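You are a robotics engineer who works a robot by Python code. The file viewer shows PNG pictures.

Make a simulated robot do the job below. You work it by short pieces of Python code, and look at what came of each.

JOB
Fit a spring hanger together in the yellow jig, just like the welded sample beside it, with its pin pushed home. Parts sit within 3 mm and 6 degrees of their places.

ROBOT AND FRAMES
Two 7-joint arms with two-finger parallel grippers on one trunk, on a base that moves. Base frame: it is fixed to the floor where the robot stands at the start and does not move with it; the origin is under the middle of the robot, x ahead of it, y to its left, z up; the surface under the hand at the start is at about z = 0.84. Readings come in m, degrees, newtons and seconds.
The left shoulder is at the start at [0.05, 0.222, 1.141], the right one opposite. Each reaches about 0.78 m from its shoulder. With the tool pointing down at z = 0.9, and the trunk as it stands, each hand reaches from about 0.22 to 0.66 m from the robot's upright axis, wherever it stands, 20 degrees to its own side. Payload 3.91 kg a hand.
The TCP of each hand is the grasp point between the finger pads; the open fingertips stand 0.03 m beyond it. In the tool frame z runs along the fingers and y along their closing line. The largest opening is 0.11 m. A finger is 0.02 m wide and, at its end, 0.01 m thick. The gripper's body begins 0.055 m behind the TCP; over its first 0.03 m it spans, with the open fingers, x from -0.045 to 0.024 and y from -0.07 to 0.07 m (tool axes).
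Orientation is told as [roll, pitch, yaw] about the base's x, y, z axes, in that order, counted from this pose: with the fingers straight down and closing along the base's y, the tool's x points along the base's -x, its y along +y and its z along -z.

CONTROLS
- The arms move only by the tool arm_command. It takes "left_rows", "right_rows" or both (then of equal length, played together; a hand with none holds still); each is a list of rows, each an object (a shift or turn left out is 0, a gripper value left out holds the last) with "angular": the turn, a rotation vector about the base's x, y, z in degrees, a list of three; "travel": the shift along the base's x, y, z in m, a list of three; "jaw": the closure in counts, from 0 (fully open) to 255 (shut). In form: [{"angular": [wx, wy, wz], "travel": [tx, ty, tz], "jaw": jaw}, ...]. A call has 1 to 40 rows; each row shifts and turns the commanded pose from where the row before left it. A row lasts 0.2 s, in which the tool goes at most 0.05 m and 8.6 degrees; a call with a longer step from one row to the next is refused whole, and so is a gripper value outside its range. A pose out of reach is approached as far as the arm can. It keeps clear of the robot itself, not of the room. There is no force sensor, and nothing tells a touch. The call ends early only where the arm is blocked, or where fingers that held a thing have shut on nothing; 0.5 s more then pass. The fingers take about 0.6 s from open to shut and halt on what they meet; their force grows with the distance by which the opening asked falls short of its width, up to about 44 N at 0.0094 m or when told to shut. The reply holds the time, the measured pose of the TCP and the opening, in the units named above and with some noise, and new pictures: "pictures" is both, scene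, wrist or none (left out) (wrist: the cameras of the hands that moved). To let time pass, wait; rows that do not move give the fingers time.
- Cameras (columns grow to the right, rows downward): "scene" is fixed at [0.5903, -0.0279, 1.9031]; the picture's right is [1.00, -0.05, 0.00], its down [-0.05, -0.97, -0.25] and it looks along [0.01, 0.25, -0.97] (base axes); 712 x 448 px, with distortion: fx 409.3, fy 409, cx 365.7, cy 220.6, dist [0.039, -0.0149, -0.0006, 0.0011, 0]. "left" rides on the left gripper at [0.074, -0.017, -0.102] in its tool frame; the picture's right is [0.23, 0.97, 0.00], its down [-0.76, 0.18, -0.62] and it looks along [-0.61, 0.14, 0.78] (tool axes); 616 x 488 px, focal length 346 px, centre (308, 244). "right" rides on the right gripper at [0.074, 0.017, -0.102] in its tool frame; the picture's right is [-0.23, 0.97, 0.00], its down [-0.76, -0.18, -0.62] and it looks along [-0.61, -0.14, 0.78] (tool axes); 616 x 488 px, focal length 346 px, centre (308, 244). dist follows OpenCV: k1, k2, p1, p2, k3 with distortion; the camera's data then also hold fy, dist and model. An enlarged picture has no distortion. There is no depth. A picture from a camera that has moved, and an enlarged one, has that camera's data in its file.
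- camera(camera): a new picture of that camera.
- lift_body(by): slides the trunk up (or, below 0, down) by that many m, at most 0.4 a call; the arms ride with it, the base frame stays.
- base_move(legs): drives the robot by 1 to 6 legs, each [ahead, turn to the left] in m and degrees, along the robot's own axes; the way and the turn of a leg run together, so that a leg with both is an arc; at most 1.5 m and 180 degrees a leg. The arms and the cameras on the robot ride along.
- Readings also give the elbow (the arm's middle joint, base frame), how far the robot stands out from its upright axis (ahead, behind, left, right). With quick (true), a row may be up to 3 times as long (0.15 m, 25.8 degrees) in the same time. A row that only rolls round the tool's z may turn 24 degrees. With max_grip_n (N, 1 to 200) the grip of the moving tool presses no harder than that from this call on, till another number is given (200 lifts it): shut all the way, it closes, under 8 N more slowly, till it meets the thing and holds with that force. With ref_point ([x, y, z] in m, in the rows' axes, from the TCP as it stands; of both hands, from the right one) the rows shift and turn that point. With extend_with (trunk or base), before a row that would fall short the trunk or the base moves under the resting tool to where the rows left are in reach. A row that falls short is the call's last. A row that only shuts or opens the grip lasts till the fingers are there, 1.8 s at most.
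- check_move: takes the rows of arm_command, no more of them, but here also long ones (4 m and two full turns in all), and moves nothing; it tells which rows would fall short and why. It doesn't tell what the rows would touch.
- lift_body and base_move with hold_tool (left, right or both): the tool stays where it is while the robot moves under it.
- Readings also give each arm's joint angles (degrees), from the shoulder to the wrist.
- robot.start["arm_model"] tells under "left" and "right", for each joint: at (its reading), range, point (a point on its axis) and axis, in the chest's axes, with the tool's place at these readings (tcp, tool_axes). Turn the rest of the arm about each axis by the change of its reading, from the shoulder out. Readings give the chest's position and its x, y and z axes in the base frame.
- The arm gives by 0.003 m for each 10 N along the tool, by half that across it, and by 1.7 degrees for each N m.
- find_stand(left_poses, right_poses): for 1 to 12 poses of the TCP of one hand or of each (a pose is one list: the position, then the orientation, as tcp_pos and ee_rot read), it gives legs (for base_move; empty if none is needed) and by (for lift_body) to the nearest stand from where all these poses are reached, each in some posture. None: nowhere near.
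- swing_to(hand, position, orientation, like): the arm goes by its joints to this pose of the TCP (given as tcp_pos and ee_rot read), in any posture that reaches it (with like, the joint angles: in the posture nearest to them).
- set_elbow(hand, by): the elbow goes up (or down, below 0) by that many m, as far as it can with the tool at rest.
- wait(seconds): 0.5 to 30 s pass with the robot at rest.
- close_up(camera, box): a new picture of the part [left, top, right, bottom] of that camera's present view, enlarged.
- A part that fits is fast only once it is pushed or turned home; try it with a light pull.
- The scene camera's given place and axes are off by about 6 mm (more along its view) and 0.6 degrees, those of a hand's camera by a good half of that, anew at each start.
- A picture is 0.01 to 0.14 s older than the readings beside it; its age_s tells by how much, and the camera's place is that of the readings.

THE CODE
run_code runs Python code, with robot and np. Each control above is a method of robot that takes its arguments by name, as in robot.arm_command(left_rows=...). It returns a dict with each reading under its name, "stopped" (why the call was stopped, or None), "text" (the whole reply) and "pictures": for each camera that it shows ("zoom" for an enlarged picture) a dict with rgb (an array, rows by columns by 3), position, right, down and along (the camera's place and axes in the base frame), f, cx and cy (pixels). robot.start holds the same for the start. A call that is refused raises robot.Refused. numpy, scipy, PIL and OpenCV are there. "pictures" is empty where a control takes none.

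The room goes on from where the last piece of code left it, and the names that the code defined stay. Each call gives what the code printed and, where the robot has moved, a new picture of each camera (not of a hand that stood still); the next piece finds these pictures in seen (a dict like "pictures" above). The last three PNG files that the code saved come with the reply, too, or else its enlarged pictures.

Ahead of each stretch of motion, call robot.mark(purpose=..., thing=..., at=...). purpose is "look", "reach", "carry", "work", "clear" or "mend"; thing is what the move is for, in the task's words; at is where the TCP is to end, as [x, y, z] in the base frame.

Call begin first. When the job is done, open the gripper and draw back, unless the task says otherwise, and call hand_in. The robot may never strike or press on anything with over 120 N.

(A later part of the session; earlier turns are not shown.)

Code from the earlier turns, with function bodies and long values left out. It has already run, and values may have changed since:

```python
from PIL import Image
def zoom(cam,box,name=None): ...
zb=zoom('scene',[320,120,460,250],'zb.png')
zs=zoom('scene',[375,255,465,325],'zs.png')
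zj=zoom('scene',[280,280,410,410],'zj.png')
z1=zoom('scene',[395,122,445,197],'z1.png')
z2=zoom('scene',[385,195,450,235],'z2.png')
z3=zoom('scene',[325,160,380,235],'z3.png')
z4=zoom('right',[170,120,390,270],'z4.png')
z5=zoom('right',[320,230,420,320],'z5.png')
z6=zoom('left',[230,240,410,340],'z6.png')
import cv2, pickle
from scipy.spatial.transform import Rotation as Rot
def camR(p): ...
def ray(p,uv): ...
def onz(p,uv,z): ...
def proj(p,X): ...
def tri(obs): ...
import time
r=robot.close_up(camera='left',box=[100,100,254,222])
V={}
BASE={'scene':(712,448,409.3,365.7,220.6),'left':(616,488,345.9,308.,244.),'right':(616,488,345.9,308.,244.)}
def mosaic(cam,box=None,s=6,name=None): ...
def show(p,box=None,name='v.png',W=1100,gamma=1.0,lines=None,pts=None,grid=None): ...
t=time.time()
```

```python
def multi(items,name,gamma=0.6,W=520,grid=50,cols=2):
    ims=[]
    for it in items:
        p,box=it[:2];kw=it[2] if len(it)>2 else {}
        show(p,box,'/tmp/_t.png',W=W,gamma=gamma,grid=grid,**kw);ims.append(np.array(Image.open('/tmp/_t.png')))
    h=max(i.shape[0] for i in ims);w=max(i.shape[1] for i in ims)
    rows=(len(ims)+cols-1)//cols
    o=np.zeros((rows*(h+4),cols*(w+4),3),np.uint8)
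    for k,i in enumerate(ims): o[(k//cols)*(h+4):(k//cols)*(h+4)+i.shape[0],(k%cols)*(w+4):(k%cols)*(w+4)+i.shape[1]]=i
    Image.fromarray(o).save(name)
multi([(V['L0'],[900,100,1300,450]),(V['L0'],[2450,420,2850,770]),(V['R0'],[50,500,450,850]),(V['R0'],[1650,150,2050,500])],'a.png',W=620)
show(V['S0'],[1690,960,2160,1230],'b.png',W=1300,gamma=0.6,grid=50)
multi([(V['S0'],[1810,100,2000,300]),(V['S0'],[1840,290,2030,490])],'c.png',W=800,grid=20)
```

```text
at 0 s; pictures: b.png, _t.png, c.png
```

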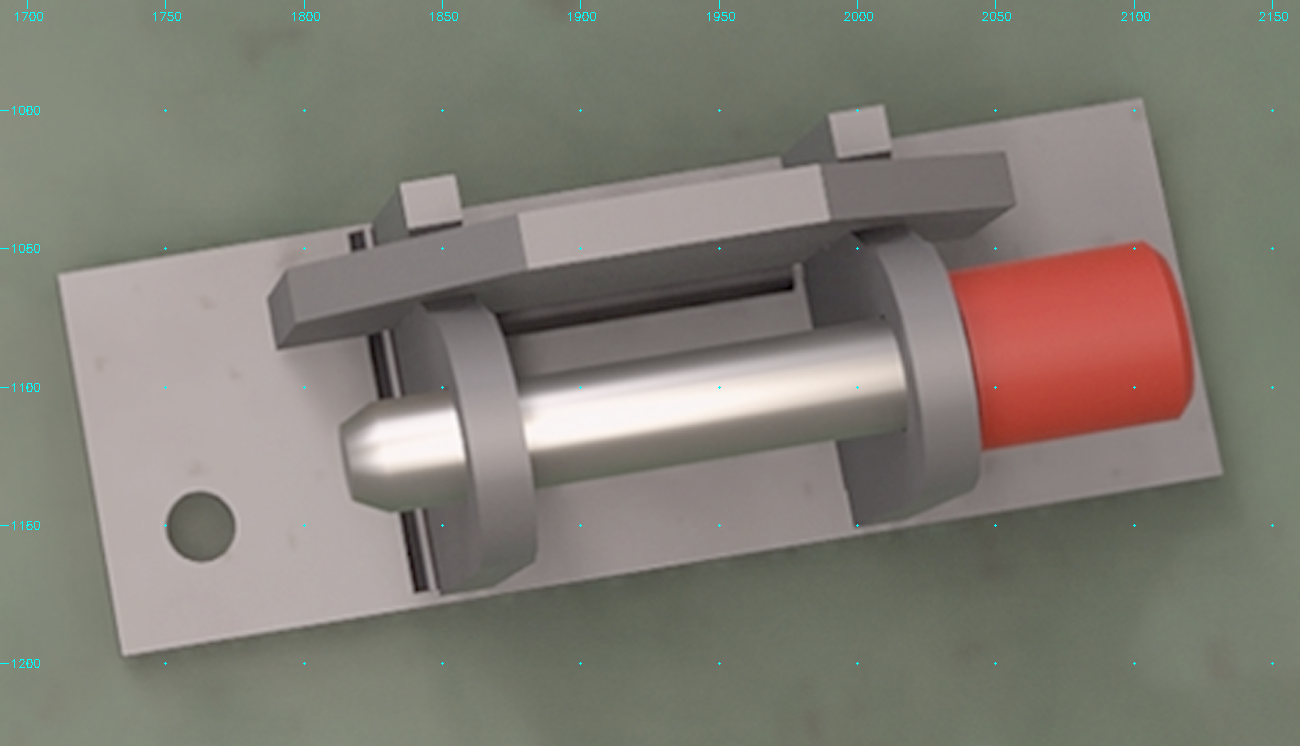

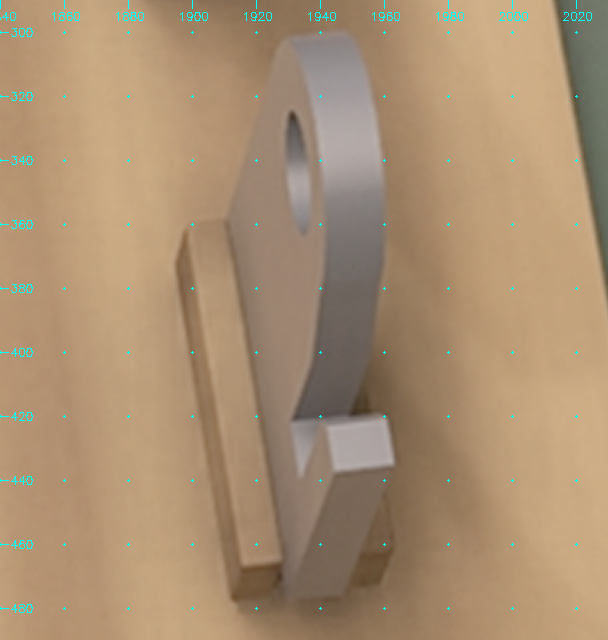

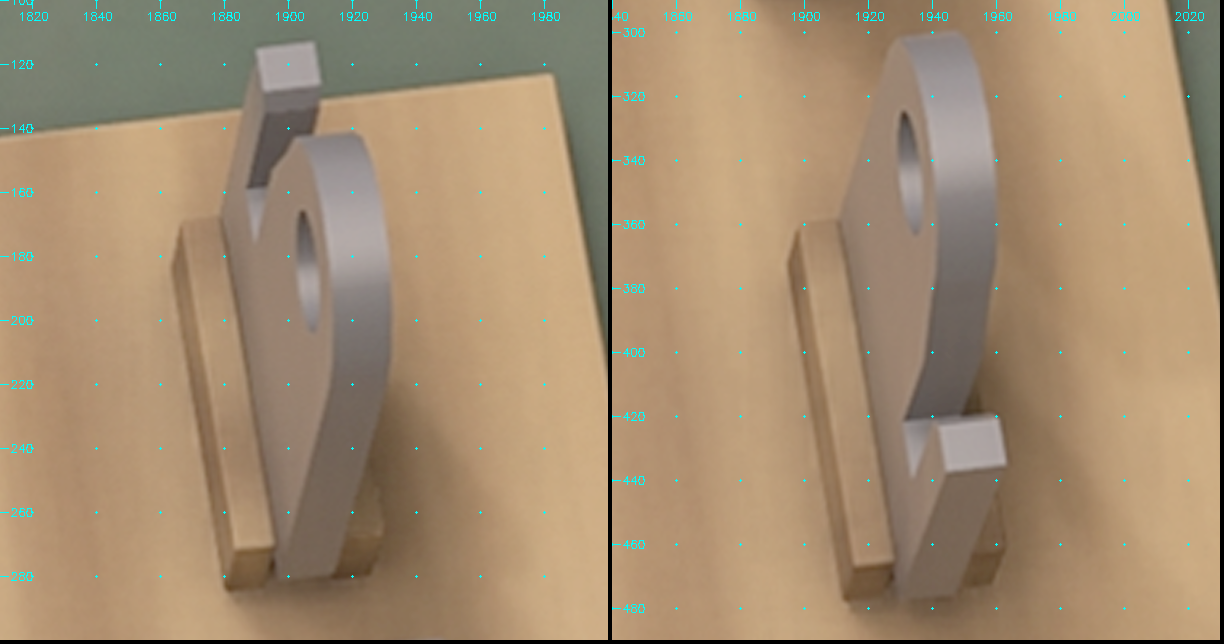

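View /workdir/runs/start0/a.png

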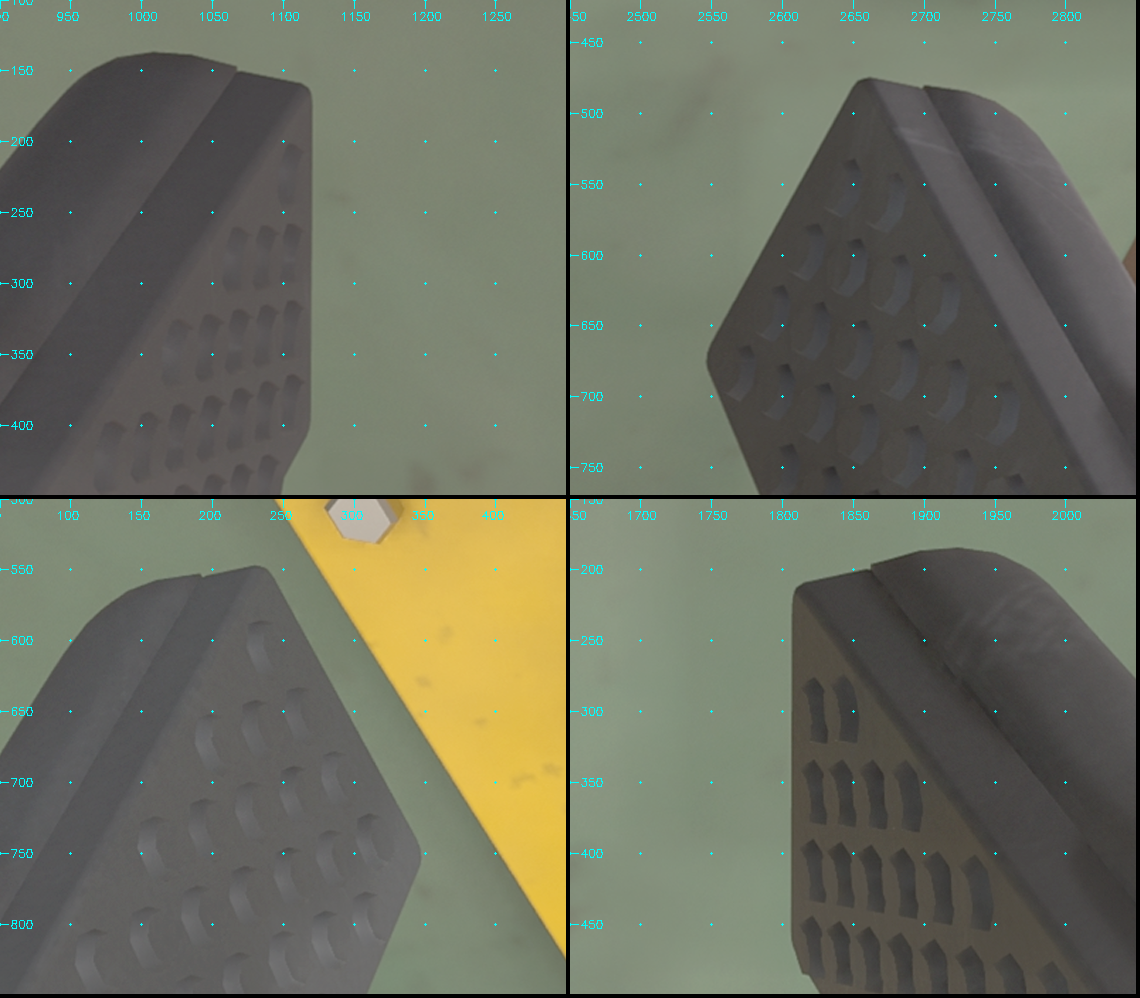

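```python
lib=r'''
import os
def multi(items,name,gamma=0.6,W=520,grid=50,cols=2):
    ims=[]
    for it in items:
        p,box=it[:2];kw=it[2] if len(it)>2 else {}
        show(p,box,'/tmp/_t.bmp',W=W,gamma=gamma,grid=grid,**kw);ims.append(np.array(Image.open('/tmp/_t.bmp')))
    h=max(i.shape[0] for i in ims);w=max(i.shape[1] for i in ims)
    rows=(len(ims)+cols-1)//cols
    o=np.zeros((rows*(h+4),cols*(w+4),3),np.uint8)
    for k,i in enumerate(ims): o[(k//cols)*(h+4):(k//cols)*(h+4)+i.shape[0],(k%cols)*(w+4):(k%cols)*(w+4)+i.shape[1]]=i
    Image.fromarray(o).save(name)
# all model units: mm and degrees
R0T=np.diag([-1.,1,-1])
def rpy2R(e): return Rot.from_euler('xyz',e,degrees=True).as_matrix()@R0T
def R2rpy(R): return Rot.from_matrix(R@R0T).as_euler('xyz',degrees=True)
def rv(v): return cv2.Rodrigues(np.radians(np.asarray(v,float)))[0]
def g3(P,n): return np.array([P[n+'x'],P[n+'y'],P[n+'z']])
def setp(n,v,s): P[n]=float(v);PR[n]=(float(v),float(s))
def set3(n,v,s):
    s=np.broadcast_to(s,3)
    for a,b,c in zip('xyz',v,s): setp(n+a,b,c)
def setpose(n,pos,yaw,sp=20,st=0.02,sy=10,tilt=(0,0)):
    set3(n+'.',pos,sp);set3(n+'.r',[tilt[0],tilt[1],yaw],[st,st,sy])
def pose(P,n):
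    return rv([0,0,P[n+'.rz']])@rv([P[n+'.rx'],P[n+'.ry'],0]),g3(P,n+'.')
def toolpose(P,vn):
    v=V[vn];Rm,pm=MOUNT[v['cam']]
    if 'tool' not in v:
        Rt=camR(v)@Rm.T;v['tool']=(Rt,np.array(v['position'])*1000-Rt@pm)
    Rt,pt=v['tool'];k=v.get('same',vn)
    if k!=vn: return toolpose(P,k)
    return rv(g3(P,vn+'.r'))@Rt,pt+g3(P,vn+'.')
def campose(P,vn):
    v=V[vn];c=v['cam']
    if c=='scene':
        if 'R' not in v: v['R']=camR(v)
        return v['R']@rv(g3(P,'scene.r')),np.array(v['position'])*1000+g3(P,'scene.')
    Rt,pt=toolpose(P,vn);Rm,pm=MOUNT[c]
    return Rt@Rm@rv(g3(P,c+'.r')),pt+Rt@(pm+g3(P,c+'.'))
def pj(P,vn,X,cp=None):
    R,o=cp or campose(P,vn);v=V[vn];c=(np.atleast_2d(X)-o)@R;f=v['f']*(1+P[v['cam']+'.f']/100)
    return np.c_[v['cx']+f*c[:,0]/c[:,2],v['cy']+f*c[:,1]/c[:,2]]
def vray(vn,uv):
    R,o=campose(P,vn);v=V[vn];f=v['f']*(1+P[v['cam']+'.f']/100)
    d=R@np.array([(uv[0]-v['cx'])/f,(uv[1]-v['cy'])/f,1]);return o,d/np.linalg.norm(d)
def vplane(vn,uv,p0,n=(0,0,1)):
    if np.isscalar(p0): p0=np.array([0,0,p0])
    o,d=vray(vn,uv);return o+d*np.dot(p0-o,n)/np.dot(d,n)
def vtri(obs):
    A=np.zeros((3,3));b=np.zeros(3);rs=[]
    for vn,uv in obs:
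        o,d=vray(vn,uv);Q=np.eye(3)-np.outer(d,d);A+=Q;b+=Q@o;rs.append((o,Q))
    X=np.linalg.solve(A,b);return X,[round(float(np.linalg.norm(Q@(X-o))),2) for o,Q in rs]
def regview(vn,sp=0.5,sr=0.07):
    if V[vn]['cam']!='scene': set3(vn+'.',[0,0,0],sp);set3(vn+'.r',[0,0,0],sr)
# meshes: (vertices, faces); a face is a list of loops, outer loop counter-clockwise seen from outside
def area(L): L=np.asarray(L);return 0.5*np.sum(L[:,0]*np.roll(L[:,1],-1)-L[:,1]*np.roll(L[:,0],-1))
def prism(loops,a,b,ax='z'):
    Vs=[];F=[];top=[];bot=[];n0=0
    for i,L in enumerate(loops):
        L=np.asarray(L,float)
        if (area(L)>0)!=(i==0): L=L[::-1]
        n=len(L);Vs+=[np.c_[L,np.full(n,a)],np.c_[L,np.full(n,b)]]
        F+=[[[n0+k,n0+(k+1)%n,n0+n+(k+1)%n,n0+n+k]] for k in range(n)]
        top.append(list(range(n0+n,n0+2*n)));bot.append(list(range(n0,n0+n))[::-1]);n0+=2*n
    F+=[top,bot];X=np.vstack(Vs)
    return orient(X,F,ax)
def orient(X,F,ax):
    if ax=='x': X=X[:,[2,0,1]]
    if ax=='y': X=X[:,[0,2,1]];F=[[l[::-1] for l in f] for f in F]
    return X,F
def rect(cx,cy,w,l): return [(cx-w/2,cy-l/2),(cx+w/2,cy-l/2),(cx+w/2,cy+l/2),(cx-w/2,cy+l/2)]
def circ(cx,cy,r,n=32,a0=0,a1=360,end=False):
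    a=np.radians(np.linspace(a0,a1,n,endpoint=end));return np.c_[cx+r*np.cos(a),cy+r*np.sin(a)]
def revolve(prof,c=(0,0),ax='z',n=40):
    X=np.vstack([np.c_[circ(c[0],c[1],r,n),np.full(n,h)] for r,h in prof]);F=[]
    for j in range(len(prof)-1): F+=[[[j*n+k,j*n+(k+1)%n,j*n+n+(k+1)%n,j*n+n+k]] for k in range(n)]
    F+=[[list(range(n))[::-1]],[list(range(len(X)-n,len(X)))]]
    return orient(X,F,ax)
def join(*ms):
    Xs=[];F=[];n=0
    for X,f in ms: Xs.append(X);F+=[[[i+n for i in l] for l in ff] for ff in f];n+=len(X)
    return np.vstack(Xs),F
class Track(dict):
    def __init__(s,P): super().__init__(P);s.used=set()
    def __getitem__(s,k): s.used.add(k);return super().__getitem__(k)
def opose(P,on,vn=None):
    o=OBJ[on];R,t=pose(P,o.get('pose',on));par=o.get('parent')
    if par=='tool':
        Rt,pt=toolpose(P,V[vn].get('holder',vn));Rt=Rt@R0T;return Rt@R,Rt@t+pt
    if par:
        Rp,tp=opose(P,par,vn);return Rp@R,Rp@t+tp
    return R,t
def world(P,on,vn):
    X,F=SHAPE[OBJ[on]['shape']](P);R,t=opose(P,on,vn);return X@R.T+t,F
def normals(X,F):
    N=[]
    for f in F:
        Q=X[f[0]]-X[f[0][0]];n=np.cross(Q,np.roll(Q,-1,0)).sum(0);N.append(n/(np.linalg.norm(n)+1e-12))
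    return np.array(N)
def occluded(S,o,meshes):
    D=S-o;L=np.linalg.norm(D,axis=1);occ=np.zeros(len(S),bool)
    for X,F,N in meshes:
        for f,n in zip(F,N):
            h=np.dot(X[f[0][0]]-o,n)
            if h>=0: continue
            dn=D@n;t=h/np.where(np.abs(dn)<1e-9,1e-9,dn)
            m=np.where((t>0)&((1-t)*L>0.4)&~occ)[0]
            if not len(m): continue
            ax=[i for i in range(3) if i!=np.argmax(np.abs(n))]
            H=(o+D[m]*t[m,None])[:,ax];ins=np.zeros(len(m),bool)
            for l in f:
                A=X[l][:,ax];B=np.roll(A,-1,0);dy=B[:,1]-A[:,1];dy=np.where(np.abs(dy)<1e-12,1e-12,dy)
                c=((A[:,1]>H[:,1:2])!=(B[:,1]>H[:,1:2]))&(H[:,0:1]<(B[:,0]-A[:,0])*(H[:,1:2]-A[:,1])/dy+A[:,0])
                ins^=(c.sum(1)%2==1)
            occ[m[ins]]=True
    return occ
def gripmesh(op):
    h=op/2;ms=[]
    for s in(1,-1):
        ms.append(prism([[(-10.8,30.6),(10.8,30.6),(14.5,-40),(-14.5,-40)]],*sorted([s*(h-0.4),s*(h+14)]),'y'))
        ms.append(prism([[(-13,-5),(13,-5),(16,-56),(-16,-56)]],*sorted([s*(h+1),s*(h+21)]),'y'))
    ms.append(prism([rect(-10,0,70,150)],-140,-54))
    return join(*ms)
def samples(vn,step=2.0,objs=None):
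    v=V[vn];R,o=campose(P,vn);ms={}
    for on in v['objs']:
        X,F=world(P,on,vn);ms[on]=(X,F,normals(X,F))
    occ=list(ms.values())
    for k in {vn,v.get('holder',vn)}:
        if V[k]['cam']!='scene':
            X,F=gripmesh(V[k].get('open',110));Rt,pt=toolpose(P,k);X=X@Rt.T+pt;occ.append((X,F,normals(X,F)))
    out={};allS=[]
    for on in (objs or v['objs']):
        if on not in ms: continue
        X,F,N=ms[on];E={}
        for i,f in enumerate(F):
            for l in f:
                for a,b in zip(l,l[1:]+l[:1]): E.setdefault((min(a,b),max(a,b)),[]).append(i)
        front=np.array([np.dot(o-X[f[0][0]],n)>0 for f,n in zip(F,N)]);rows=[]
        for (a,b),fs in E.items():
            if len(fs)!=2: continue
            i,j=fs
            if not(front[i] or front[j]): continue
            if front[i]!=front[j] or np.dot(N[i],N[j])<0.96:
                Ln=np.linalg.norm(X[a]-X[b])
                if Ln<1e-3: continue
                n=int(np.clip(round(Ln/step),1,24));rows+=[(a,b,(k+0.5)/n) for k in range(n)]
        rows=np.array(rows);a=rows[:,0].astype(int);b=rows[:,1].astype(int);S=X[a]+(X[b]-X[a])*rows[:,2:3]
        uv=pj(P,vn,S);h,w=v['rgb'].shape[:2]
        ok=(uv[:,0]>3)&(uv[:,1]>3)&(uv[:,0]<w-3)&(uv[:,1]<h-3)&((S-o)@R[:,2]>20)
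        for poly in v.get('mask',[]):
            ok&=np.array([cv2.pointPolygonTest(np.array(poly,np.float32),(float(x),float(y)),False)<0 for x,y in uv])
        if ok.any(): ok[ok]=~occluded(S[ok],o,occ)
        if not ok.any(): continue
        d=X[b]-X[a];d/=np.linalg.norm(d,axis=1)[:,None];T=pj(P,vn,S+0.1*d)-uv;T/=np.linalg.norm(T,axis=1)[:,None]+1e-12
        out[on]=dict(a=a[ok],b=b[ok],t=rows[ok,2],uv=uv[ok],T=T[ok])
    return out
def measure(vn,rng=8,objs=None,thr=1.2,step=2.0):
    v=V[vn]
    im=cv2.GaussianBlur(255*(v['rgb'].astype(np.float32)/255)**0.7,(0,0),0.9)
    for k in [k for k in OBS if k[0]==vn and (objs is None or k[1] in objs)]: del OBS[k]
    for on,s in samples(vn,step,objs).items():
        if OBJ[on].get('nofit'): continue
        T=s['T'];Nn=np.c_[-T[:,1],T[:,0]];ds=np.arange(-rng-1,rng+1.01,0.5);pr=0
        for k in(-4,-2,0,2,4):
            Q=s['uv'][:,None,:]+Nn[:,None,:]*ds[None,:,None]+k*0.7*T[:,None,:]-0.5
            pr=pr+cv2.remap(im,Q[...,0].astype(np.float32),Q[...,1].astype(np.float32),cv2.INTER_CUBIC,borderMode=cv2.BORDER_REPLICATE)/5
        g=np.linalg.norm(pr[:,2:]-pr[:,:-2],axis=2)/np.sqrt(3);dd=ds[1:-1]
        pk=np.zeros_like(g,bool);pk[:,1:-1]=(g[:,1:-1]>=g[:,:-2])&(g[:,1:-1]>g[:,2:])
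        sc=np.where(pk&(g>thr),np.sqrt(g)*np.exp(-0.5*(dd/(0.7*rng))**2),0);i=sc.argmax(1);r=np.arange(len(i));ok=sc[r,i]>0
        i=i.clip(1,len(dd)-2);y0,y1,y2=g[r,i-1],g[r,i],g[r,i+1]
        off=dd[i]+0.5*np.clip(0.5*(y0-y2)/np.minimum(y0-2*y1+y2,-1e-6),-1,1)
        if ok.sum(): OBS[(vn,on)]=dict(a=s['a'][ok],b=s['b'][ok],t=s['t'][ok],n=Nn[ok],m=(s['uv']+Nn*off[:,None])[ok])
def edge_res(P,key,X=None):
    vn,on=key;ob=OBS[key]
    if X is None: X=SHAPE[OBJ[on]['shape']](P)[0]
    R,t=opose(P,on,vn);S=(X[ob['a']]+(X[ob['b']]-X[ob['a']])*ob['t'][:,None])@R.T+t
    return ((pj(P,vn,S)-ob['m'])*ob['n']).sum(1)
def solve(free=None,it=4,sig=1.5,c=1.5,verbose=False):
    names=[n for n in P if PR[n][1]>0 and (free is None or any(n.startswith(f) for f in free))];ix={n:i for i,n in enumerate(names)}
    for _ in range(it):
        H=np.diag([1/PR[n][1]**2 for n in names]);g=np.array([(P[n]-PR[n][0])/PR[n][1]**2 for n in names]);sc={}
        def shp(sn):
            if sn not in sc:
                T=Track(P);X=SHAPE[sn](T)[0];d={}
                for n in T.used&set(ix):
                    Q=dict(P);Q[n]+=1e-3;d[n]=SHAPE[sn](Q)[0]
                sc[sn]=(X,d)
            return sc[sn]
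        for key in list(OBS)+list(EXTRA):
            T=Track(P)
            if key in OBS:
                X,d=shp(OBJ[key[1]]['shape']);fn=lambda Q,n=None:edge_res(Q,key,d.get(n,X));r=fn(T);used=(T.used|set(d))&set(ix)
                w=1/(1+(r/c)**2)/sig**2
            else:
                fn=lambda Q,n=None:np.ravel(EXTRA[key](Q));r=fn(T);used=T.used&set(ix);w=np.ones(len(r))
            used=list(used)
            if not used: continue
            J=np.zeros((len(r),len(used)))
            for k,n in enumerate(used):
                v0=P[n];P[n]=v0+1e-3;J[:,k]=(fn(P,n)-r)/1e-3;P[n]=v0
            ii=[ix[n] for n in used];H[np.ix_(ii,ii)]+=J.T@(J*w[:,None]);g[ii]+=J.T@(w*r)
        dx=-np.linalg.solve(H,g)
        for n,d_ in zip(names,dx): P[n]+=float(d_)
    C=np.linalg.inv(H);SD.update(zip(names,np.sqrt(np.diag(C))));COV[:]=[names,C]
    if verbose: report()
def report(vs=None):
    for key in OBS:
        if vs and key[0] not in vs: continue
        r=edge_res(P,key);print(key,len(r),'med %.2f'%np.median(np.abs(r)),'out %d%%'%(100*np.mean(np.abs(r)>2)),end=' | ')
    print()
def pp(*pre):
    for f in pre: print(f,' '.join('%s=%.2f(%.2f)'%(n[len(f):],P[n],SD.get(n,0)) for n in P if n.startswith(f)))
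def ov(vn,box=None,objs=None,meas=False):
    s=samples(vn,1.0,objs);A=np.vstack([x['uv'] for x in s.values()])
    if box is None: box=[*(A.min(0)-40),*(A.max(0)+40)]
    pts=[A]
    if meas: pts.append(np.vstack([o['m'] for k,o in OBS.items() if k[0]==vn]))
    return (V[vn],box,dict(pts=pts))
def fit(vns,free=None,rngs=(12,6,3),objs=None):
    for rg in rngs:
        for vn in vns: measure(vn,rg,objs)
        solve(free,it=3,c=max(1.0,rg/3))
'''
open('lib.py','w').write(lib);exec(lib)
P={};PR={};SD={};OBS={};EXTRA={};OBJ={};SHAPE={};COV=[]
MOUNT={}
for c in('left','right'):
    p=robot.start['pictures'][c];Rt=rpy2R(robot.start[c+'_ee_rot'])
    print(c,Rt.T@camR(p),Rt.T@(p['position']-robot.start[c+'_tcp_pos']))
```

```text
left [[ 0.2288 -0.7615 -0.6064]
 [ 0.9735  0.1773  0.1446]
 [-0.0026 -0.6234  0.7819]] [ 0.0739 -0.0181 -0.1029]
right [[-0.2266 -0.7622 -0.6064]
 [ 0.974  -0.1781 -0.1401]
 [-0.0012 -0.6224  0.7827]] [ 0.0754  0.0167 -0.1022]
at 0 s; pictures: none, as the robot has not moved
```

```python
for c,s in(('left',1),('right',-1)):
    a=np.radians(13.12)*s;b=np.radians(38.5)
    right=np.array([np.sin(a),np.cos(a),0]);al=np.array([-np.sin(b)*np.cos(a),np.sin(b)*np.sin(a),np.cos(b)])
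    MOUNT[c]=(np.array([right,np.cross(al,right),al]).T,np.array([74.2,-17.3*s,-102.2]))
    set3(c+'.',[0,0,0],2.5);set3(c+'.r',[0,0,0],0.3);setp(c+'.f',0,0.3)
set3('scene.',[0,0,0],[6,6,10]);set3('scene.r',[0,0,0],0.6);setp('scene.f',0,0.3)
def shp(pre,**kw):
    for k,v in kw.items(): setp(pre+k,*(v if isinstance(v,tuple) else (v,3)))
shp('pl_',w=60,l=172,t=10,hx=-13,hy=71,hr=5.3,sx=-7,sy=33,sl=34,sw=9.5)
SHAPE['plate']=lambda P:prism([rect(0,0,P['pl_w'],P['pl_l'])]+[circ(P['pl_hx'],s*P['pl_hy'],P['pl_hr'],28) for s in(1,-1)]+[rect(P['pl_sx'],s*P['pl_sy'],P['pl_sl'],P['pl_sw']) for s in(1,-1)],-P['pl_t'],0)
shp('jg_',w=140,l=256,t=8,h=12,pw=40,pl=164,dr=4.5,dh=14,qx=-13,qy=100,qw=24,ql=16,qh=(90,10),oy=0,ox=0)
SHAPE['jig']=lambda P:join(prism([rect(P['jg_ox'],P['jg_oy'],P['jg_w'],P['jg_l'])],-P['jg_h']-P['jg_t'],-P['jg_h']),prism([rect(0,0,P['jg_pw'],P['jg_pl'])],-P['jg_h'],0),prism([rect(P['jg_qx'],P['jg_qy'],P['jg_qw'],P['jg_ql'])],-P['jg_h'],P['jg_qh']),*[revolve([(P['jg_dr'],0),(P['jg_dr'],P['jg_dh'])],(P['pl_hx'],s*P['pl_hy']),n=28) for s in(1,-1)])
shp('bd_',w=(290,10),l=(290,10),t=12)
SHAPE['board']=lambda P:prism([rect(0,0,P['bd_w'],P['bd_l'])],-P['bd_t'],0)
OBJ.update(plate0=dict(shape='plate'),jig=dict(shape='jig'),board=dict(shape='board'),splate=dict(shape='plate'))
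setpose('plate0',[570,330,860],4.5);setpose('jig',[525,-60,850],4.5);setpose('board',[660,360,845],4.5);setpose('splate',[735,60,845],6)
for n in('L0','R0'): regview(n)
def addpt(tag,vn,on,fn,uv,s=2.0):
    def f(P):
        R,t=opose(P,on,vn);return (pj(P,vn,R@np.array(fn(P),float)+t)[0]-uv)/s
    EXTRA[('pt',tag,vn,on,tuple(uv))]=f
def droppts(tag):
    for k in [k for k in EXTRA if k[0]=='pt' and k[1]==tag]: del EXTRA[k]
def conv(p,uv,vn): v=V[vn];return (np.array(uv)-[p['cx'],p['cy']])/p['f']*v['f']+[v['cx'],v['cy']]
JC=lambda a,b:(lambda P:[P['jg_ox']+a*P['jg_w']/2,P['jg_oy']+b*P['jg_l']/2,-P['jg_h']])
PC=lambda a,b:(lambda P:[a*P['pl_w']/2,b*P['pl_l']/2,0])
BC=lambda a,b:(lambda P:[a*P['bd_w']/2,b*P['bd_l']/2,0])
for (a,b),u,w in [((-1,1),(226,61),(510,71)),((1,1),(415,36),(570,316)),((1,-1),(463,399),(147,423)),((-1,-1),(261,428),(21,221))]:
    addpt('i','S0','jig',JC(a,b),conv(zj,u,'S0'),3);addpt('i','R0','jig',JC(a,b),conv(z4,w,'R0'),3)
for (a,b),u,w in [((-1,1),(262,43),(428,210)),((1,1),(388,29),(404,288)),((1,-1),(433,388),(78,252)),((-1,-1),(301,404),(84,170))]:
    addpt('i','S0','plate0',PC(a,b),conv(z3,u,'S0'));addpt('i','L0','plate0',PC(a,b),conv(z6,w,'L0'),3)
for (a,b),u,w in [((-1,1),(144,76),(597,183)),((-1,-1),(180,422),(18,113)),((1,1),(497,35),None),((1,-1),(558,377),None)]:
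    addpt('i','S0','board',BC(a,b),conv(zb,u,'S0'),3)
    if w: addpt('i','L0','board',BC(a,b),conv(z6,w,'L0'),3)
setpose('splate',[735,60,845],96)
for (a,b),u,w in [((1,1),(134,203),(371,105)),((-1,1),(159,350),(181,153)),((1,-1),(554,135),None),((-1,-1),(584,281),None)]:
    addpt('i','S0','splate',PC(a,b),conv(zs,u,'S0'))
    if w: addpt('i','R0','splate',PC(a,b),conv(z5,w,'R0'))
addpt('i','L0','splate',PC(1,1),(983,937),5)
addpt('i','R0','plate0',lambda P:[P['pl_sx']-P['pl_sl']/2,P['pl_sy']+P['pl_sw']/2,0],(2741,300),6)
addpt('i','S0','plate0',lambda P:[P['pl_sx']-P['pl_sl']/2,P['pl_sy']+P['pl_sw']/2,0],conv(z3,(288,142),'S0'))
for s,u,w in[(1,(310,126),(430,235)),(-1,(333,335),(163,309))]:
    f=(lambda s:lambda P:[P['pl_hx'],s*P['pl_hy'],P['jg_dh']])(s)
    addpt('i','S0','jig',f,conv(zj,u,'S0'),3);addpt('i','R0','jig',f,conv(z4,w,'R0'),3)
addpt('i','L0','jig',f,(52,505),5)
for s,u,w in[(-1,(281,71),(508,285)),(1,(316,68),(522,328))]:
    f=(lambda s:lambda P:[P['jg_qx']+s*P['jg_qw']/2,P['jg_qy']+P['jg_ql']/2,P['jg_qh']])(s)
    addpt('i','S0','jig',f,conv(zj,u,'S0'),3);addpt('i','R0','jig',f,conv(z4,w,'R0'),3)
shp('fg_',x=(10,1),y=(55,0.4),z=(30,1))
def addf(vn,a,b,uv):
    def f(P):
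        Rt,pt=toolpose(P,vn);return (pj(P,vn,Rt@np.array([a*P['fg_x'],b*P['fg_y'],P['fg_z']])+pt)[0]-uv)/3
    EXTRA[('fg',vn,a,b)]=f
for a,b,uv in[(1,-1,(1120,162)),(-1,-1,(1119,402)),(1,1,(2657,473)),(-1,1,(2546,674))]: addf('L0',a,b,uv)
for a,b,uv in[(1,-1,(238,546)),(-1,-1,(348,750)),(1,1,(1807,212)),(-1,1,(1806,462))]: addf('R0',a,b,uv)
solve(it=6)
pp('scene.','left.','right.','fg_','pl_','jg_','bd_','jig.','plate0.','board.','splate.')
print([np.round(f(P),1).tolist() for f in EXTRA.values()])
for n in('S0','L0','R0'): V[n]['objs']=['jig','plate0','board','splate']
multi([ov('R0',objs=['jig']),ov('S0',objs=['jig']),ov('S0',objs=['plate0']),ov('L0',objs=['plate0'])],'a.png',W=800,grid=100)
```

```text
scene. x=0.02(4.93) y=2.63(4.03) z=2.28(4.64) rx=0.35(0.23) ry=-0.38(0.27) rz=-0.02(0.18) f=0.01(0.29)
left. x=2.59(0.72) y=-3.34(0.54) z=2.28(1.13) rx=0.16(0.19) ry=-0.33(0.17) rz=0.16(0.10) f=-0.13(0.26)
right. x=-0.62(0.72) y=0.09(0.58) z=2.25(1.14) rx=-0.01(0.21) ry=-0.16(0.19) rz=0.06(0.10) f=0.17(0.27)
fg_ x=9.47(0.10) y=55.17(0.35) z=29.26(0.89)
pl_ w=58.66(0.54) l=172.25(1.05) t=10.00(3.00) hx=-13.60(1.80) hy=71.11(0.61) hr=5.30(3.00) sx=-5.99(1.52) sy=32.33(1.54) sl=33.49(2.71) sw=9.17(2.71)
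jg_ w=141.70(1.05) l=253.43(1.60) t=8.00(3.00) h=9.88(2.21) pw=40.00(3.00) pl=164.00(3.00) dr=4.50(3.00) dh=12.13(2.21) qx=-11.42(1.83) qy=97.75(1.53) qw=23.25(0.84) ql=14.88(2.71) qh=86.41(2.61) oy=0.17(0.62) ox=-1.06(1.80)
bd_ w=293.58(2.04) l=292.88(1.99) t=12.00(3.00)
jig. x=520.58(2.68) y=-54.06(1.52) z=846.85(3.62) rx=0.00(0.02) ry=-0.00(0.02) rz=4.51(0.17)
plate0. x=562.27(2.46) y=329.58(1.58) z=858.46(3.05) rx=-0.00(0.02) ry=0.00(0.02) rz=3.88(0.26)
board. x=661.61(3.02) y=361.79(1.85) z=841.74(3.32) rx=0.00(0.02) ry=-0.00(0.02) rz=3.89(0.21)
splate. x=728.97(3.13) y=63.81(1.48) z=836.65(3.27) rx=-0.00(0.02) ry=-0.00(0.02) rz=95.89(0.30)
[[0.0, -0.2], [-0.1, 0.2], [0.6, -0.5], [-0.1, -0.6], [0.0, 0.3], [0.1, -0.2], [-0.2, 0.1], [-0.1, 0.1], [-0.2, 0.0], [0.8, -0.3], [0.2, -0.3], [-0.6, -0.0], [0.2, 0.2], [-0.3, 0.3], [0.2, 0.1], [0.2, -0.3], [-0.4, -0.0], [0.2, -0.1], [0.1, 0.4], [0.4, 0.4], [-0.1, 0.4], [0.1, 0.2], [0.3, -0.3], [-0.2, -0.1], [0.1, -0.4], [0.1, 0.2], [-0.3, 0.4], [-0.1, -0.1], [-0.6, -0.3], [-0.1, 0.5], [-0.5, -0.2], [0.1, -0.2], [-0.2, -0.0], [-0.1, 0.3], [0.3, 0.0], [-0.3, 0.2], [0.0, 0.5], [0.6, -0.3], [-0.3, -0.4], [-0.4, 0.3], [0.3, -0.5], [-0.2, 0.1], [-0.3, 0.7], [0.1, -0.4], [-0.0, 0.1], [0.1, -0.1], [-0.0, -0.3], [0.0, 0.3]]
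at 0 s; pictures: a.png
```

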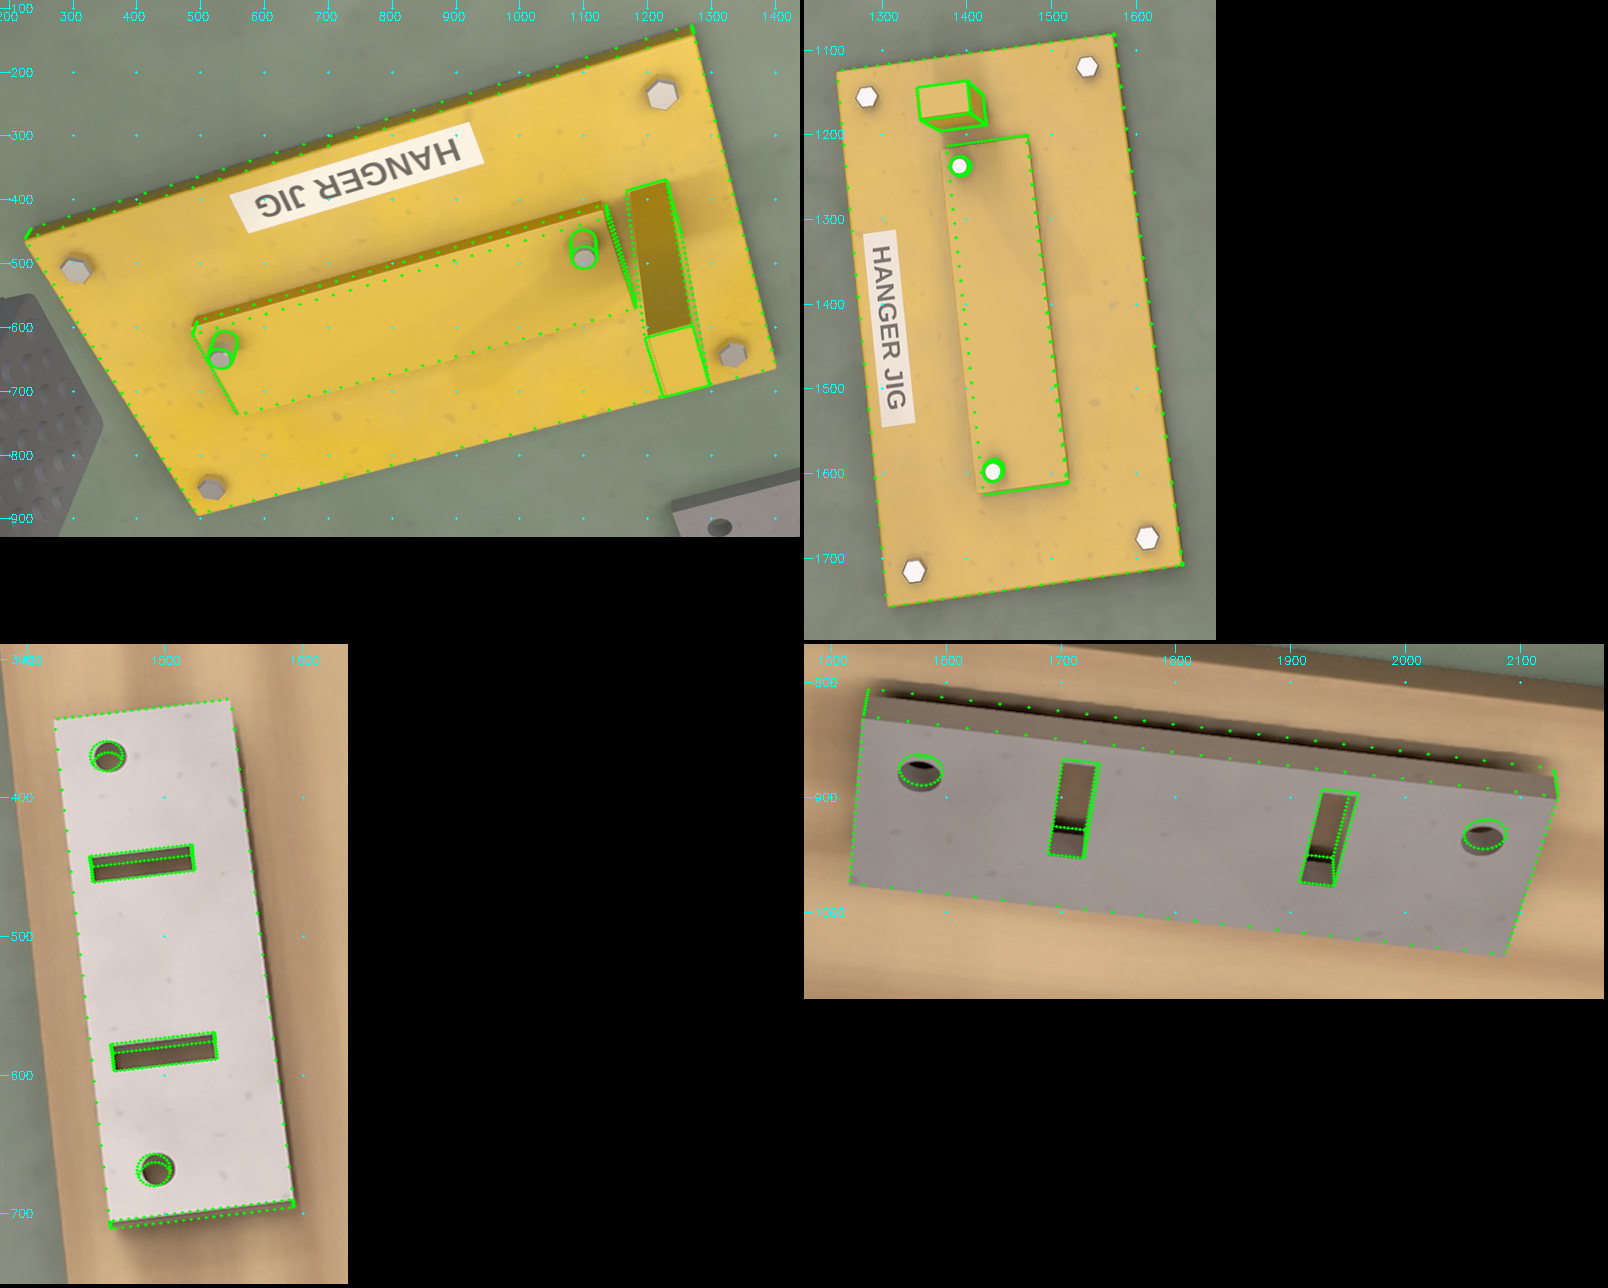

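```python
P['pl_hx']=-12;P['jg_ox']=0;P['jig.x']-=1.2;P['jg_pw']=43;P['pl_t']=8;P['jg_h']=8;P['jig.z']-=1.5;P['jg_dh']+=1.5
t=time.time()
fit(['S0','L0','R0'],rngs=(8,5,3));print(time.time()-t);report()
pp('scene.','left.','right.','fg_','pl_','jg_','bd_','jig.','plate0.','board.','splate.')
Rb,tb=pose(P,'board');zb_=tb[2]
def prof(p0uv,pts,n,z0):
    p0=vplane('S0',p0uv,z0);print('origin',p0)
    for k,u in pts.items(): print('  ',k,np.round(Rb.T@(vplane('S0',u,p0,n)-p0),1))
prof((1896,281),dict(hornTopOut=(1889.5,114.5),hornTopIn=(1892,129),cham=(1892,135),notchB1=(1886.5,159),notchB2=(1889.5,177),hole=(1906,184),holeT=(1904,165.5),holeB=(1908,204),r1=(1903,143),r2=(1912,170),r3=(1913.5,200),r4=(1912,222)),Rb[:,0],zb_)
prof((1929,478),dict(hornTopOut=(1944,437.5),hornTopIn=(1941.5,422),notchB2=(1931,421.5),notchB1=(1934,440),hole=(1933,344),holeT=(1931,325),holeB=(1935,363),r1=(1930,301),r2=(1941,350),r3=(1938,388)),Rb[:,0],zb_)
prof(conv(z2,(100,288),'S0'),{k:conv(z2,u,'S0') for k,u in dict(a=(111,239),b=(256,191),c=(448,169),d=(569,184),e=(544,234),n1=(176,277),n2=(179,251),n3=(215,246),n4=(445,219),n5=(482,214),n6=(472,243)).items()},Rb[:,1],zb_)
multi([(V['S0'],[1750,560,2040,690]),(V['S0'],[1640,200,1790,500])],'a.png',W=850,grid=20)
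multi([(V['R0'],[2400,600,2856,900]),(V['R0'],[1200,800,1600,1180]),(V['L0'],[1750,1080,2250,1250]),(V['R0'],[1900,800,2300,1100])],'b.png',W=700,grid=50)
```

```text
2.9998977184295654
('S0', 'jig') 484 med 0.28 out 2% | ('S0', 'plate0') 343 med 0.16 out 1% | ('S0', 'board') 130 med 0.18 out 0% | ('S0', 'splate') 281 med 0.38 out 6% | ('L0', 'jig') 50 med 2.00 out 52% | ('L0', 'plate0') 315 med 0.25 out 0% | ('L0', 'board') 78 med 0.41 out 0% | ('L0', 'splate') 13 med 0.60 out 7% | ('R0', 'jig') 494 med 0.43 out 3% | ('R0', 'plate0') 87 med 0.25 out 0% | ('R0', 'board') 34 med 0.35 out 0% | ('R0', 'splate') 162 med 0.28 out 1% | 
scene. x=1.02(2.18) y=4.07(1.37) z=-0.34(3.02) rx=0.24(0.06) ry=-0.55(0.09) rz=0.11(0.09) f=-0.02(0.24)
left. x=2.43(0.61) y=-2.39(0.33) z=2.05(1.10) rx=0.31(0.11) ry=-0.60(0.10) rz=0.00(0.08) f=-0.12(0.18)
right. x=-0.87(0.55) y=0.49(0.29) z=2.82(1.09) rx=-0.09(0.10) ry=-0.32(0.09) rz=0.09(0.08) f=-0.05(0.17)
fg_ x=9.45(0.10) y=55.09(0.34) z=29.21(0.89)
pl_ w=58.48(0.21) l=171.43(0.59) t=8.17(0.08) hx=-12.10(0.07) hy=70.58(0.24) hr=5.29(0.05) sx=-6.00(0.08) sy=32.25(0.12) sl=32.57(0.17) sw=8.50(0.07)
jg_ w=140.63(0.49) l=251.72(0.85) t=9.62(0.25) h=7.99(0.16) pw=43.55(0.18) pl=160.92(0.54) dr=3.51(0.04) dh=12.78(0.16) qx=-10.00(0.13) qy=97.79(0.34) qw=23.66(0.16) ql=13.86(0.08) qh=85.59(0.41) oy=0.14(0.07) ox=-0.15(0.07)
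bd_ w=291.78(1.01) l=291.99(1.03) t=9.23(0.17)
jig. x=517.04(1.39) y=-54.48(0.82) z=850.77(2.03) rx=0.02(0.02) ry=-0.00(0.02) rz=4.50(0.09)
plate0. x=560.15(1.54) y=327.30(0.88) z=860.42(2.00) rx=-0.01(0.02) ry=0.00(0.02) rz=4.01(0.10)
board. x=658.93(1.85) y=359.22(1.06) z=843.52(2.06) rx=-0.01(0.02) ry=0.00(0.02) rz=3.91(0.10)
splate. x=725.32(1.99) y=62.31(0.83) z=841.19(2.08) rx=-0.00(0.02) ry=-0.00(0.02) rz=96.01(0.11)
origin [746.7101 436.2834 843.5168]
   hornTopOut [ 0.  57.4 54.3]
   hornTopIn [-0.  50.2 54.3]
   cham [-0.  48.4 51.9]
   notchB1 [-0.  48.4 28.3]
   notchB2 [ 0.  39.4 28.2]
   hole [ 0.  17.5 65.3]
   holeT [-0.  25.2 68. ]
   holeB [-0.   9.4 62. ]
   r1 [-0.  32.8 74.6]
   r2 [-0.  14.8 84.5]
   r3 [ 0.   4.4 76.3]
   r4 [-0.  -0.3 64.2]
origin [753.3585 338.8316 843.5168]
   hornTopOut [-0.  -0.1 53.3]
   hornTopIn [ 0.   7.  53.6]
   notchB2 [ 0.  16.6 28.8]
   notchB1 [-0.   7.9 28.5]
   hole [-0.  39.1 64.6]
   holeT [ 0.  46.8 67.5]
   holeB [ 0.  31.3 61.8]
   r1 [-0.  55.  74.5]
   r2 [-0.  29.8 80.4]
   r3 [ 0.  20.8 58.9]
origin [672.3835 255.2939 843.5168]
   a [ 0.   0.  44.4]
   b [31.9  0.  70.9]
   c [76.4  0.  69.8]
   d [108.6  -0.   43.8]
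   e [109.5   0.   -0. ]
   n1 [18.6  0.   1.7]
   n2 [17.5 -0.  25.9]
   n3 [26.1  0.  26.5]
   n4 [81.6  0.  25.7]
   n5 [90.5  0.  26.1]
   n6 [91.7 -0.  -0.2]
at 0 s; pictures: a.png, b.png
```

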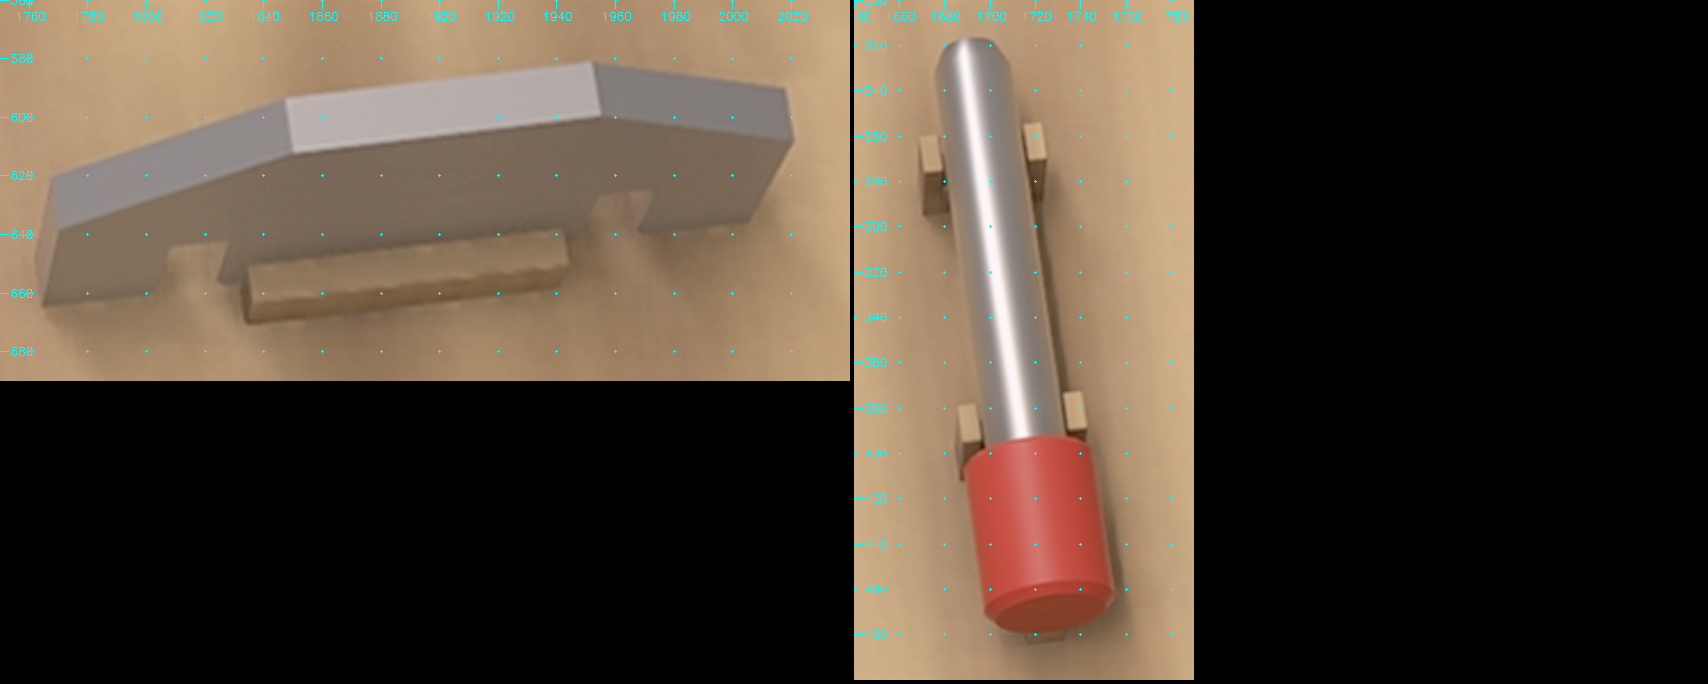

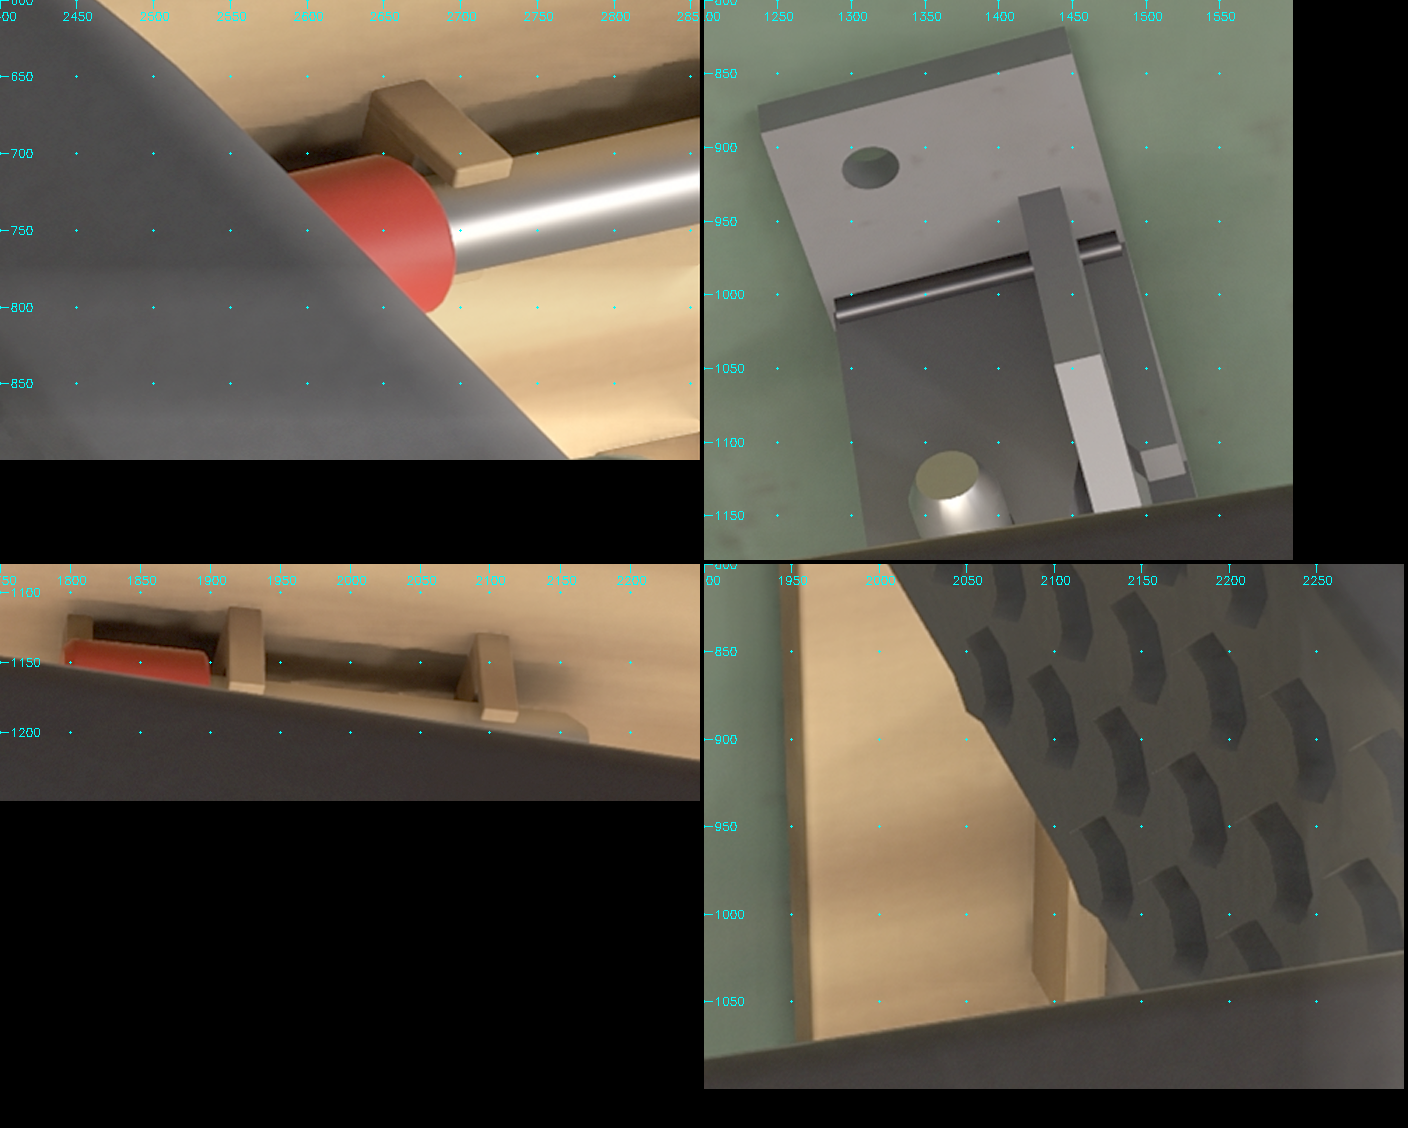

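```python
shp('ck_',t=(7.8,1),x0=-28.7,x1=28.7,hx=-11,hz=65,hr=8,R=18,nx=15.3,nw=9,nb=28,hh=54,c=(2,1),cz=(2.4,1),tx=-6,tl=31.5,td=(7,2),tc=(2,1),tcz=(2,1))
def cheek(P):
    g=lambda k:P['ck_'+k]
    n0,n1=g('nx')-g('nw')/2,g('nx')+g('nw')/2;t0,t1=g('tx')-g('tl')/2,g('tx')+g('tl')/2
    L=[(g('x0'),0),(t0,0),(t0,-g('td')+g('tcz')),(t0+g('tc'),-g('td')),(t1-g('tc'),-g('td')),(t1,-g('td')+g('tcz')),(t1,0),(g('x1'),0),(g('x1'),g('hh')),(n1+g('c'),g('hh')),(n1,g('hh')-g('cz')),(n1,g('nb')),(n0,g('nb')),(n0,g('hh')-g('cz')),(n0-g('c'),g('hh'))]
    L=np.vstack([L,circ(g('hx'),g('hz'),g('R'),19,0,180,True)])
    return prism([L,circ(g('hx'),g('hz'),g('hr'),32)],-g('t')/2,g('t')/2,'y')
SHAPE['cheek']=cheek
shp('br_',t=(7.8,1),l=109,h0=(44,6),h1=(70,6),tl=44.5,ny=32.2,nw=9,nd=26,c=(1.5,1),cz=(2,1))
def bridge(P):
    g=lambda k:P['br_'+k];a,b=g('ny')-g('nw')/2,g('ny')+g('nw')/2
    H=[(a-g('c'),0),(a,g('cz')),(a,g('nd')),(b,g('nd')),(b,g('cz')),(b+g('c'),0),(g('l')/2,0),(g('l')/2,g('h0')),(g('tl')/2,g('h1'))]
    return prism([H+[(-y,z) for y,z in H[::-1]]],-g('t')/2,g('t')/2,'x')
SHAPE['bridge']=bridge
shp('pn_',r=7.5,R=12.5,hl=33,l=88,c=(2,1),tr=4.5,tl=6)
SHAPE['pin']=lambda P:revolve([(P['pn_R']-P['pn_c'],-P['pn_hl']),(P['pn_R'],-P['pn_hl']+P['pn_c']),(P['pn_R'],0),(P['pn_r'],0),(P['pn_r'],P['pn_l']-P['pn_tl']),(P['pn_tr'],P['pn_l'])],ax='y')
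def addobj(n,shape,pos,yaw,parent=None,**kw):
    OBJ[n]=dict(shape=shape,parent=parent);setpose(n,pos,yaw,**kw)
yb=P['board.rz']
pa=vplane('S0',(1896,281),zb_+5);addobj('cA0','cheek',pa+Rb@[3.9,28.7,0],yb+90,st=1)
pb=vplane('S0',(1929,478),zb_+5);addobj('cB0','cheek',pb+Rb@[3.9,28.7,0],yb-90,st=1)
addobj('br0','bridge',np.array([672.4,255.3,zb_])+Rb@[54.5,3.9,0],yb+90,st=1)
addobj('pin0','pin',vplane('S0',(1717,405),zb_+22),yb,st=1)
addobj('sc1','cheek',[0,32.2,0],0,'splate',sp=[0.01,1,0.01],sy=0.02);addobj('sc2','cheek',[0,-32.2,0],0,'splate',sp=[0.01,1,0.01],sy=0.02)
addobj('sbr','bridge',[15.3,0,1],0,'splate',sp=2,sy=0.02);addobj('spin','pin',[-11,-36,65],0,'splate',sp=5,sy=0.02)
EXTRA['brz']=lambda P:(P['br0.z']-P['board.z'])/0.1
EXTRA['ckz']=lambda P:(P['cA0.z']-P['cB0.z'])/0.1
SAMPLE=['splate','sc1','sc2','sbr','spin']
for n in('S0','L0','R0'): V[n]['objs']=['jig','plate0','board','cA0','cB0','br0','pin0']+SAMPLE
multi([ov('S0',objs=SAMPLE),ov('R0',objs=SAMPLE),ov('S0',objs=['cA0','cB0','pin0']),ov('S0',objs=['br0']),ov('R0',objs=['pin0']),ov('L0',objs=['jig'])],'a.png',W=800,grid=100)
```

```text
Traceback (most recent call last):
  File "code11", line 31, in <module>
    multi([ov('S0',objs=SAMPLE),ov('R0',objs=SAMPLE),ov('S0',objs=['cA0','cB0','pin0']),ov('S0',objs=['br0']),ov('R0',objs=['pin0']),ov('L0',objs=['jig'])],'a.png',W=800,grid=100)
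                                                                                                              ~~^^^^^^^^^^^^^^^^^^^^
ValueError: need at least one array to concatenate
at 0 s; pictures: none, as the robot has not moved
```

```python
def gripmesh(op):
    h=op/2;ms=[]
    for s in(1,-1):
        ms.append(prism([[(-10.2,30.0),(10.2,30.0),(15,-56),(-15,-56)]],*sorted([s*(h-0.5),s*(h+8)]),'y'))
        ms.append(prism([[(-11.5,-3),(11.5,-3),(15,-56),(-15,-56)]],*sorted([s*(h+1),s*(h+12)]),'y'))
    ms.append(prism([rect(-10,0,70,150)],-140,-54))
    return join(*ms)
def gl(vn):
    X,F=gripmesh(V[vn].get('open',110));Rt,pt=toolpose(P,vn);X=X@Rt.T+pt
    return [pj(P,vn,X[f[0]+f[0][:1]]) for f in F[:-6]+F[-2:-1]]
multi([(V[n],None,dict(lines=gl(n),pts=[pj(P,n,world(P,'pin0',n)[0])])) for n in('R0','L0')],'b.png',W=1300,grid=200,cols=1)
multi([ov('S0',objs=SAMPLE),ov('R0',objs=SAMPLE),ov('S0',objs=['cA0','cB0','pin0']),ov('S0',objs=['br0'])],'a.png',W=800,grid=100)
```

```text
at 0 s; pictures: b.png, a.png
```

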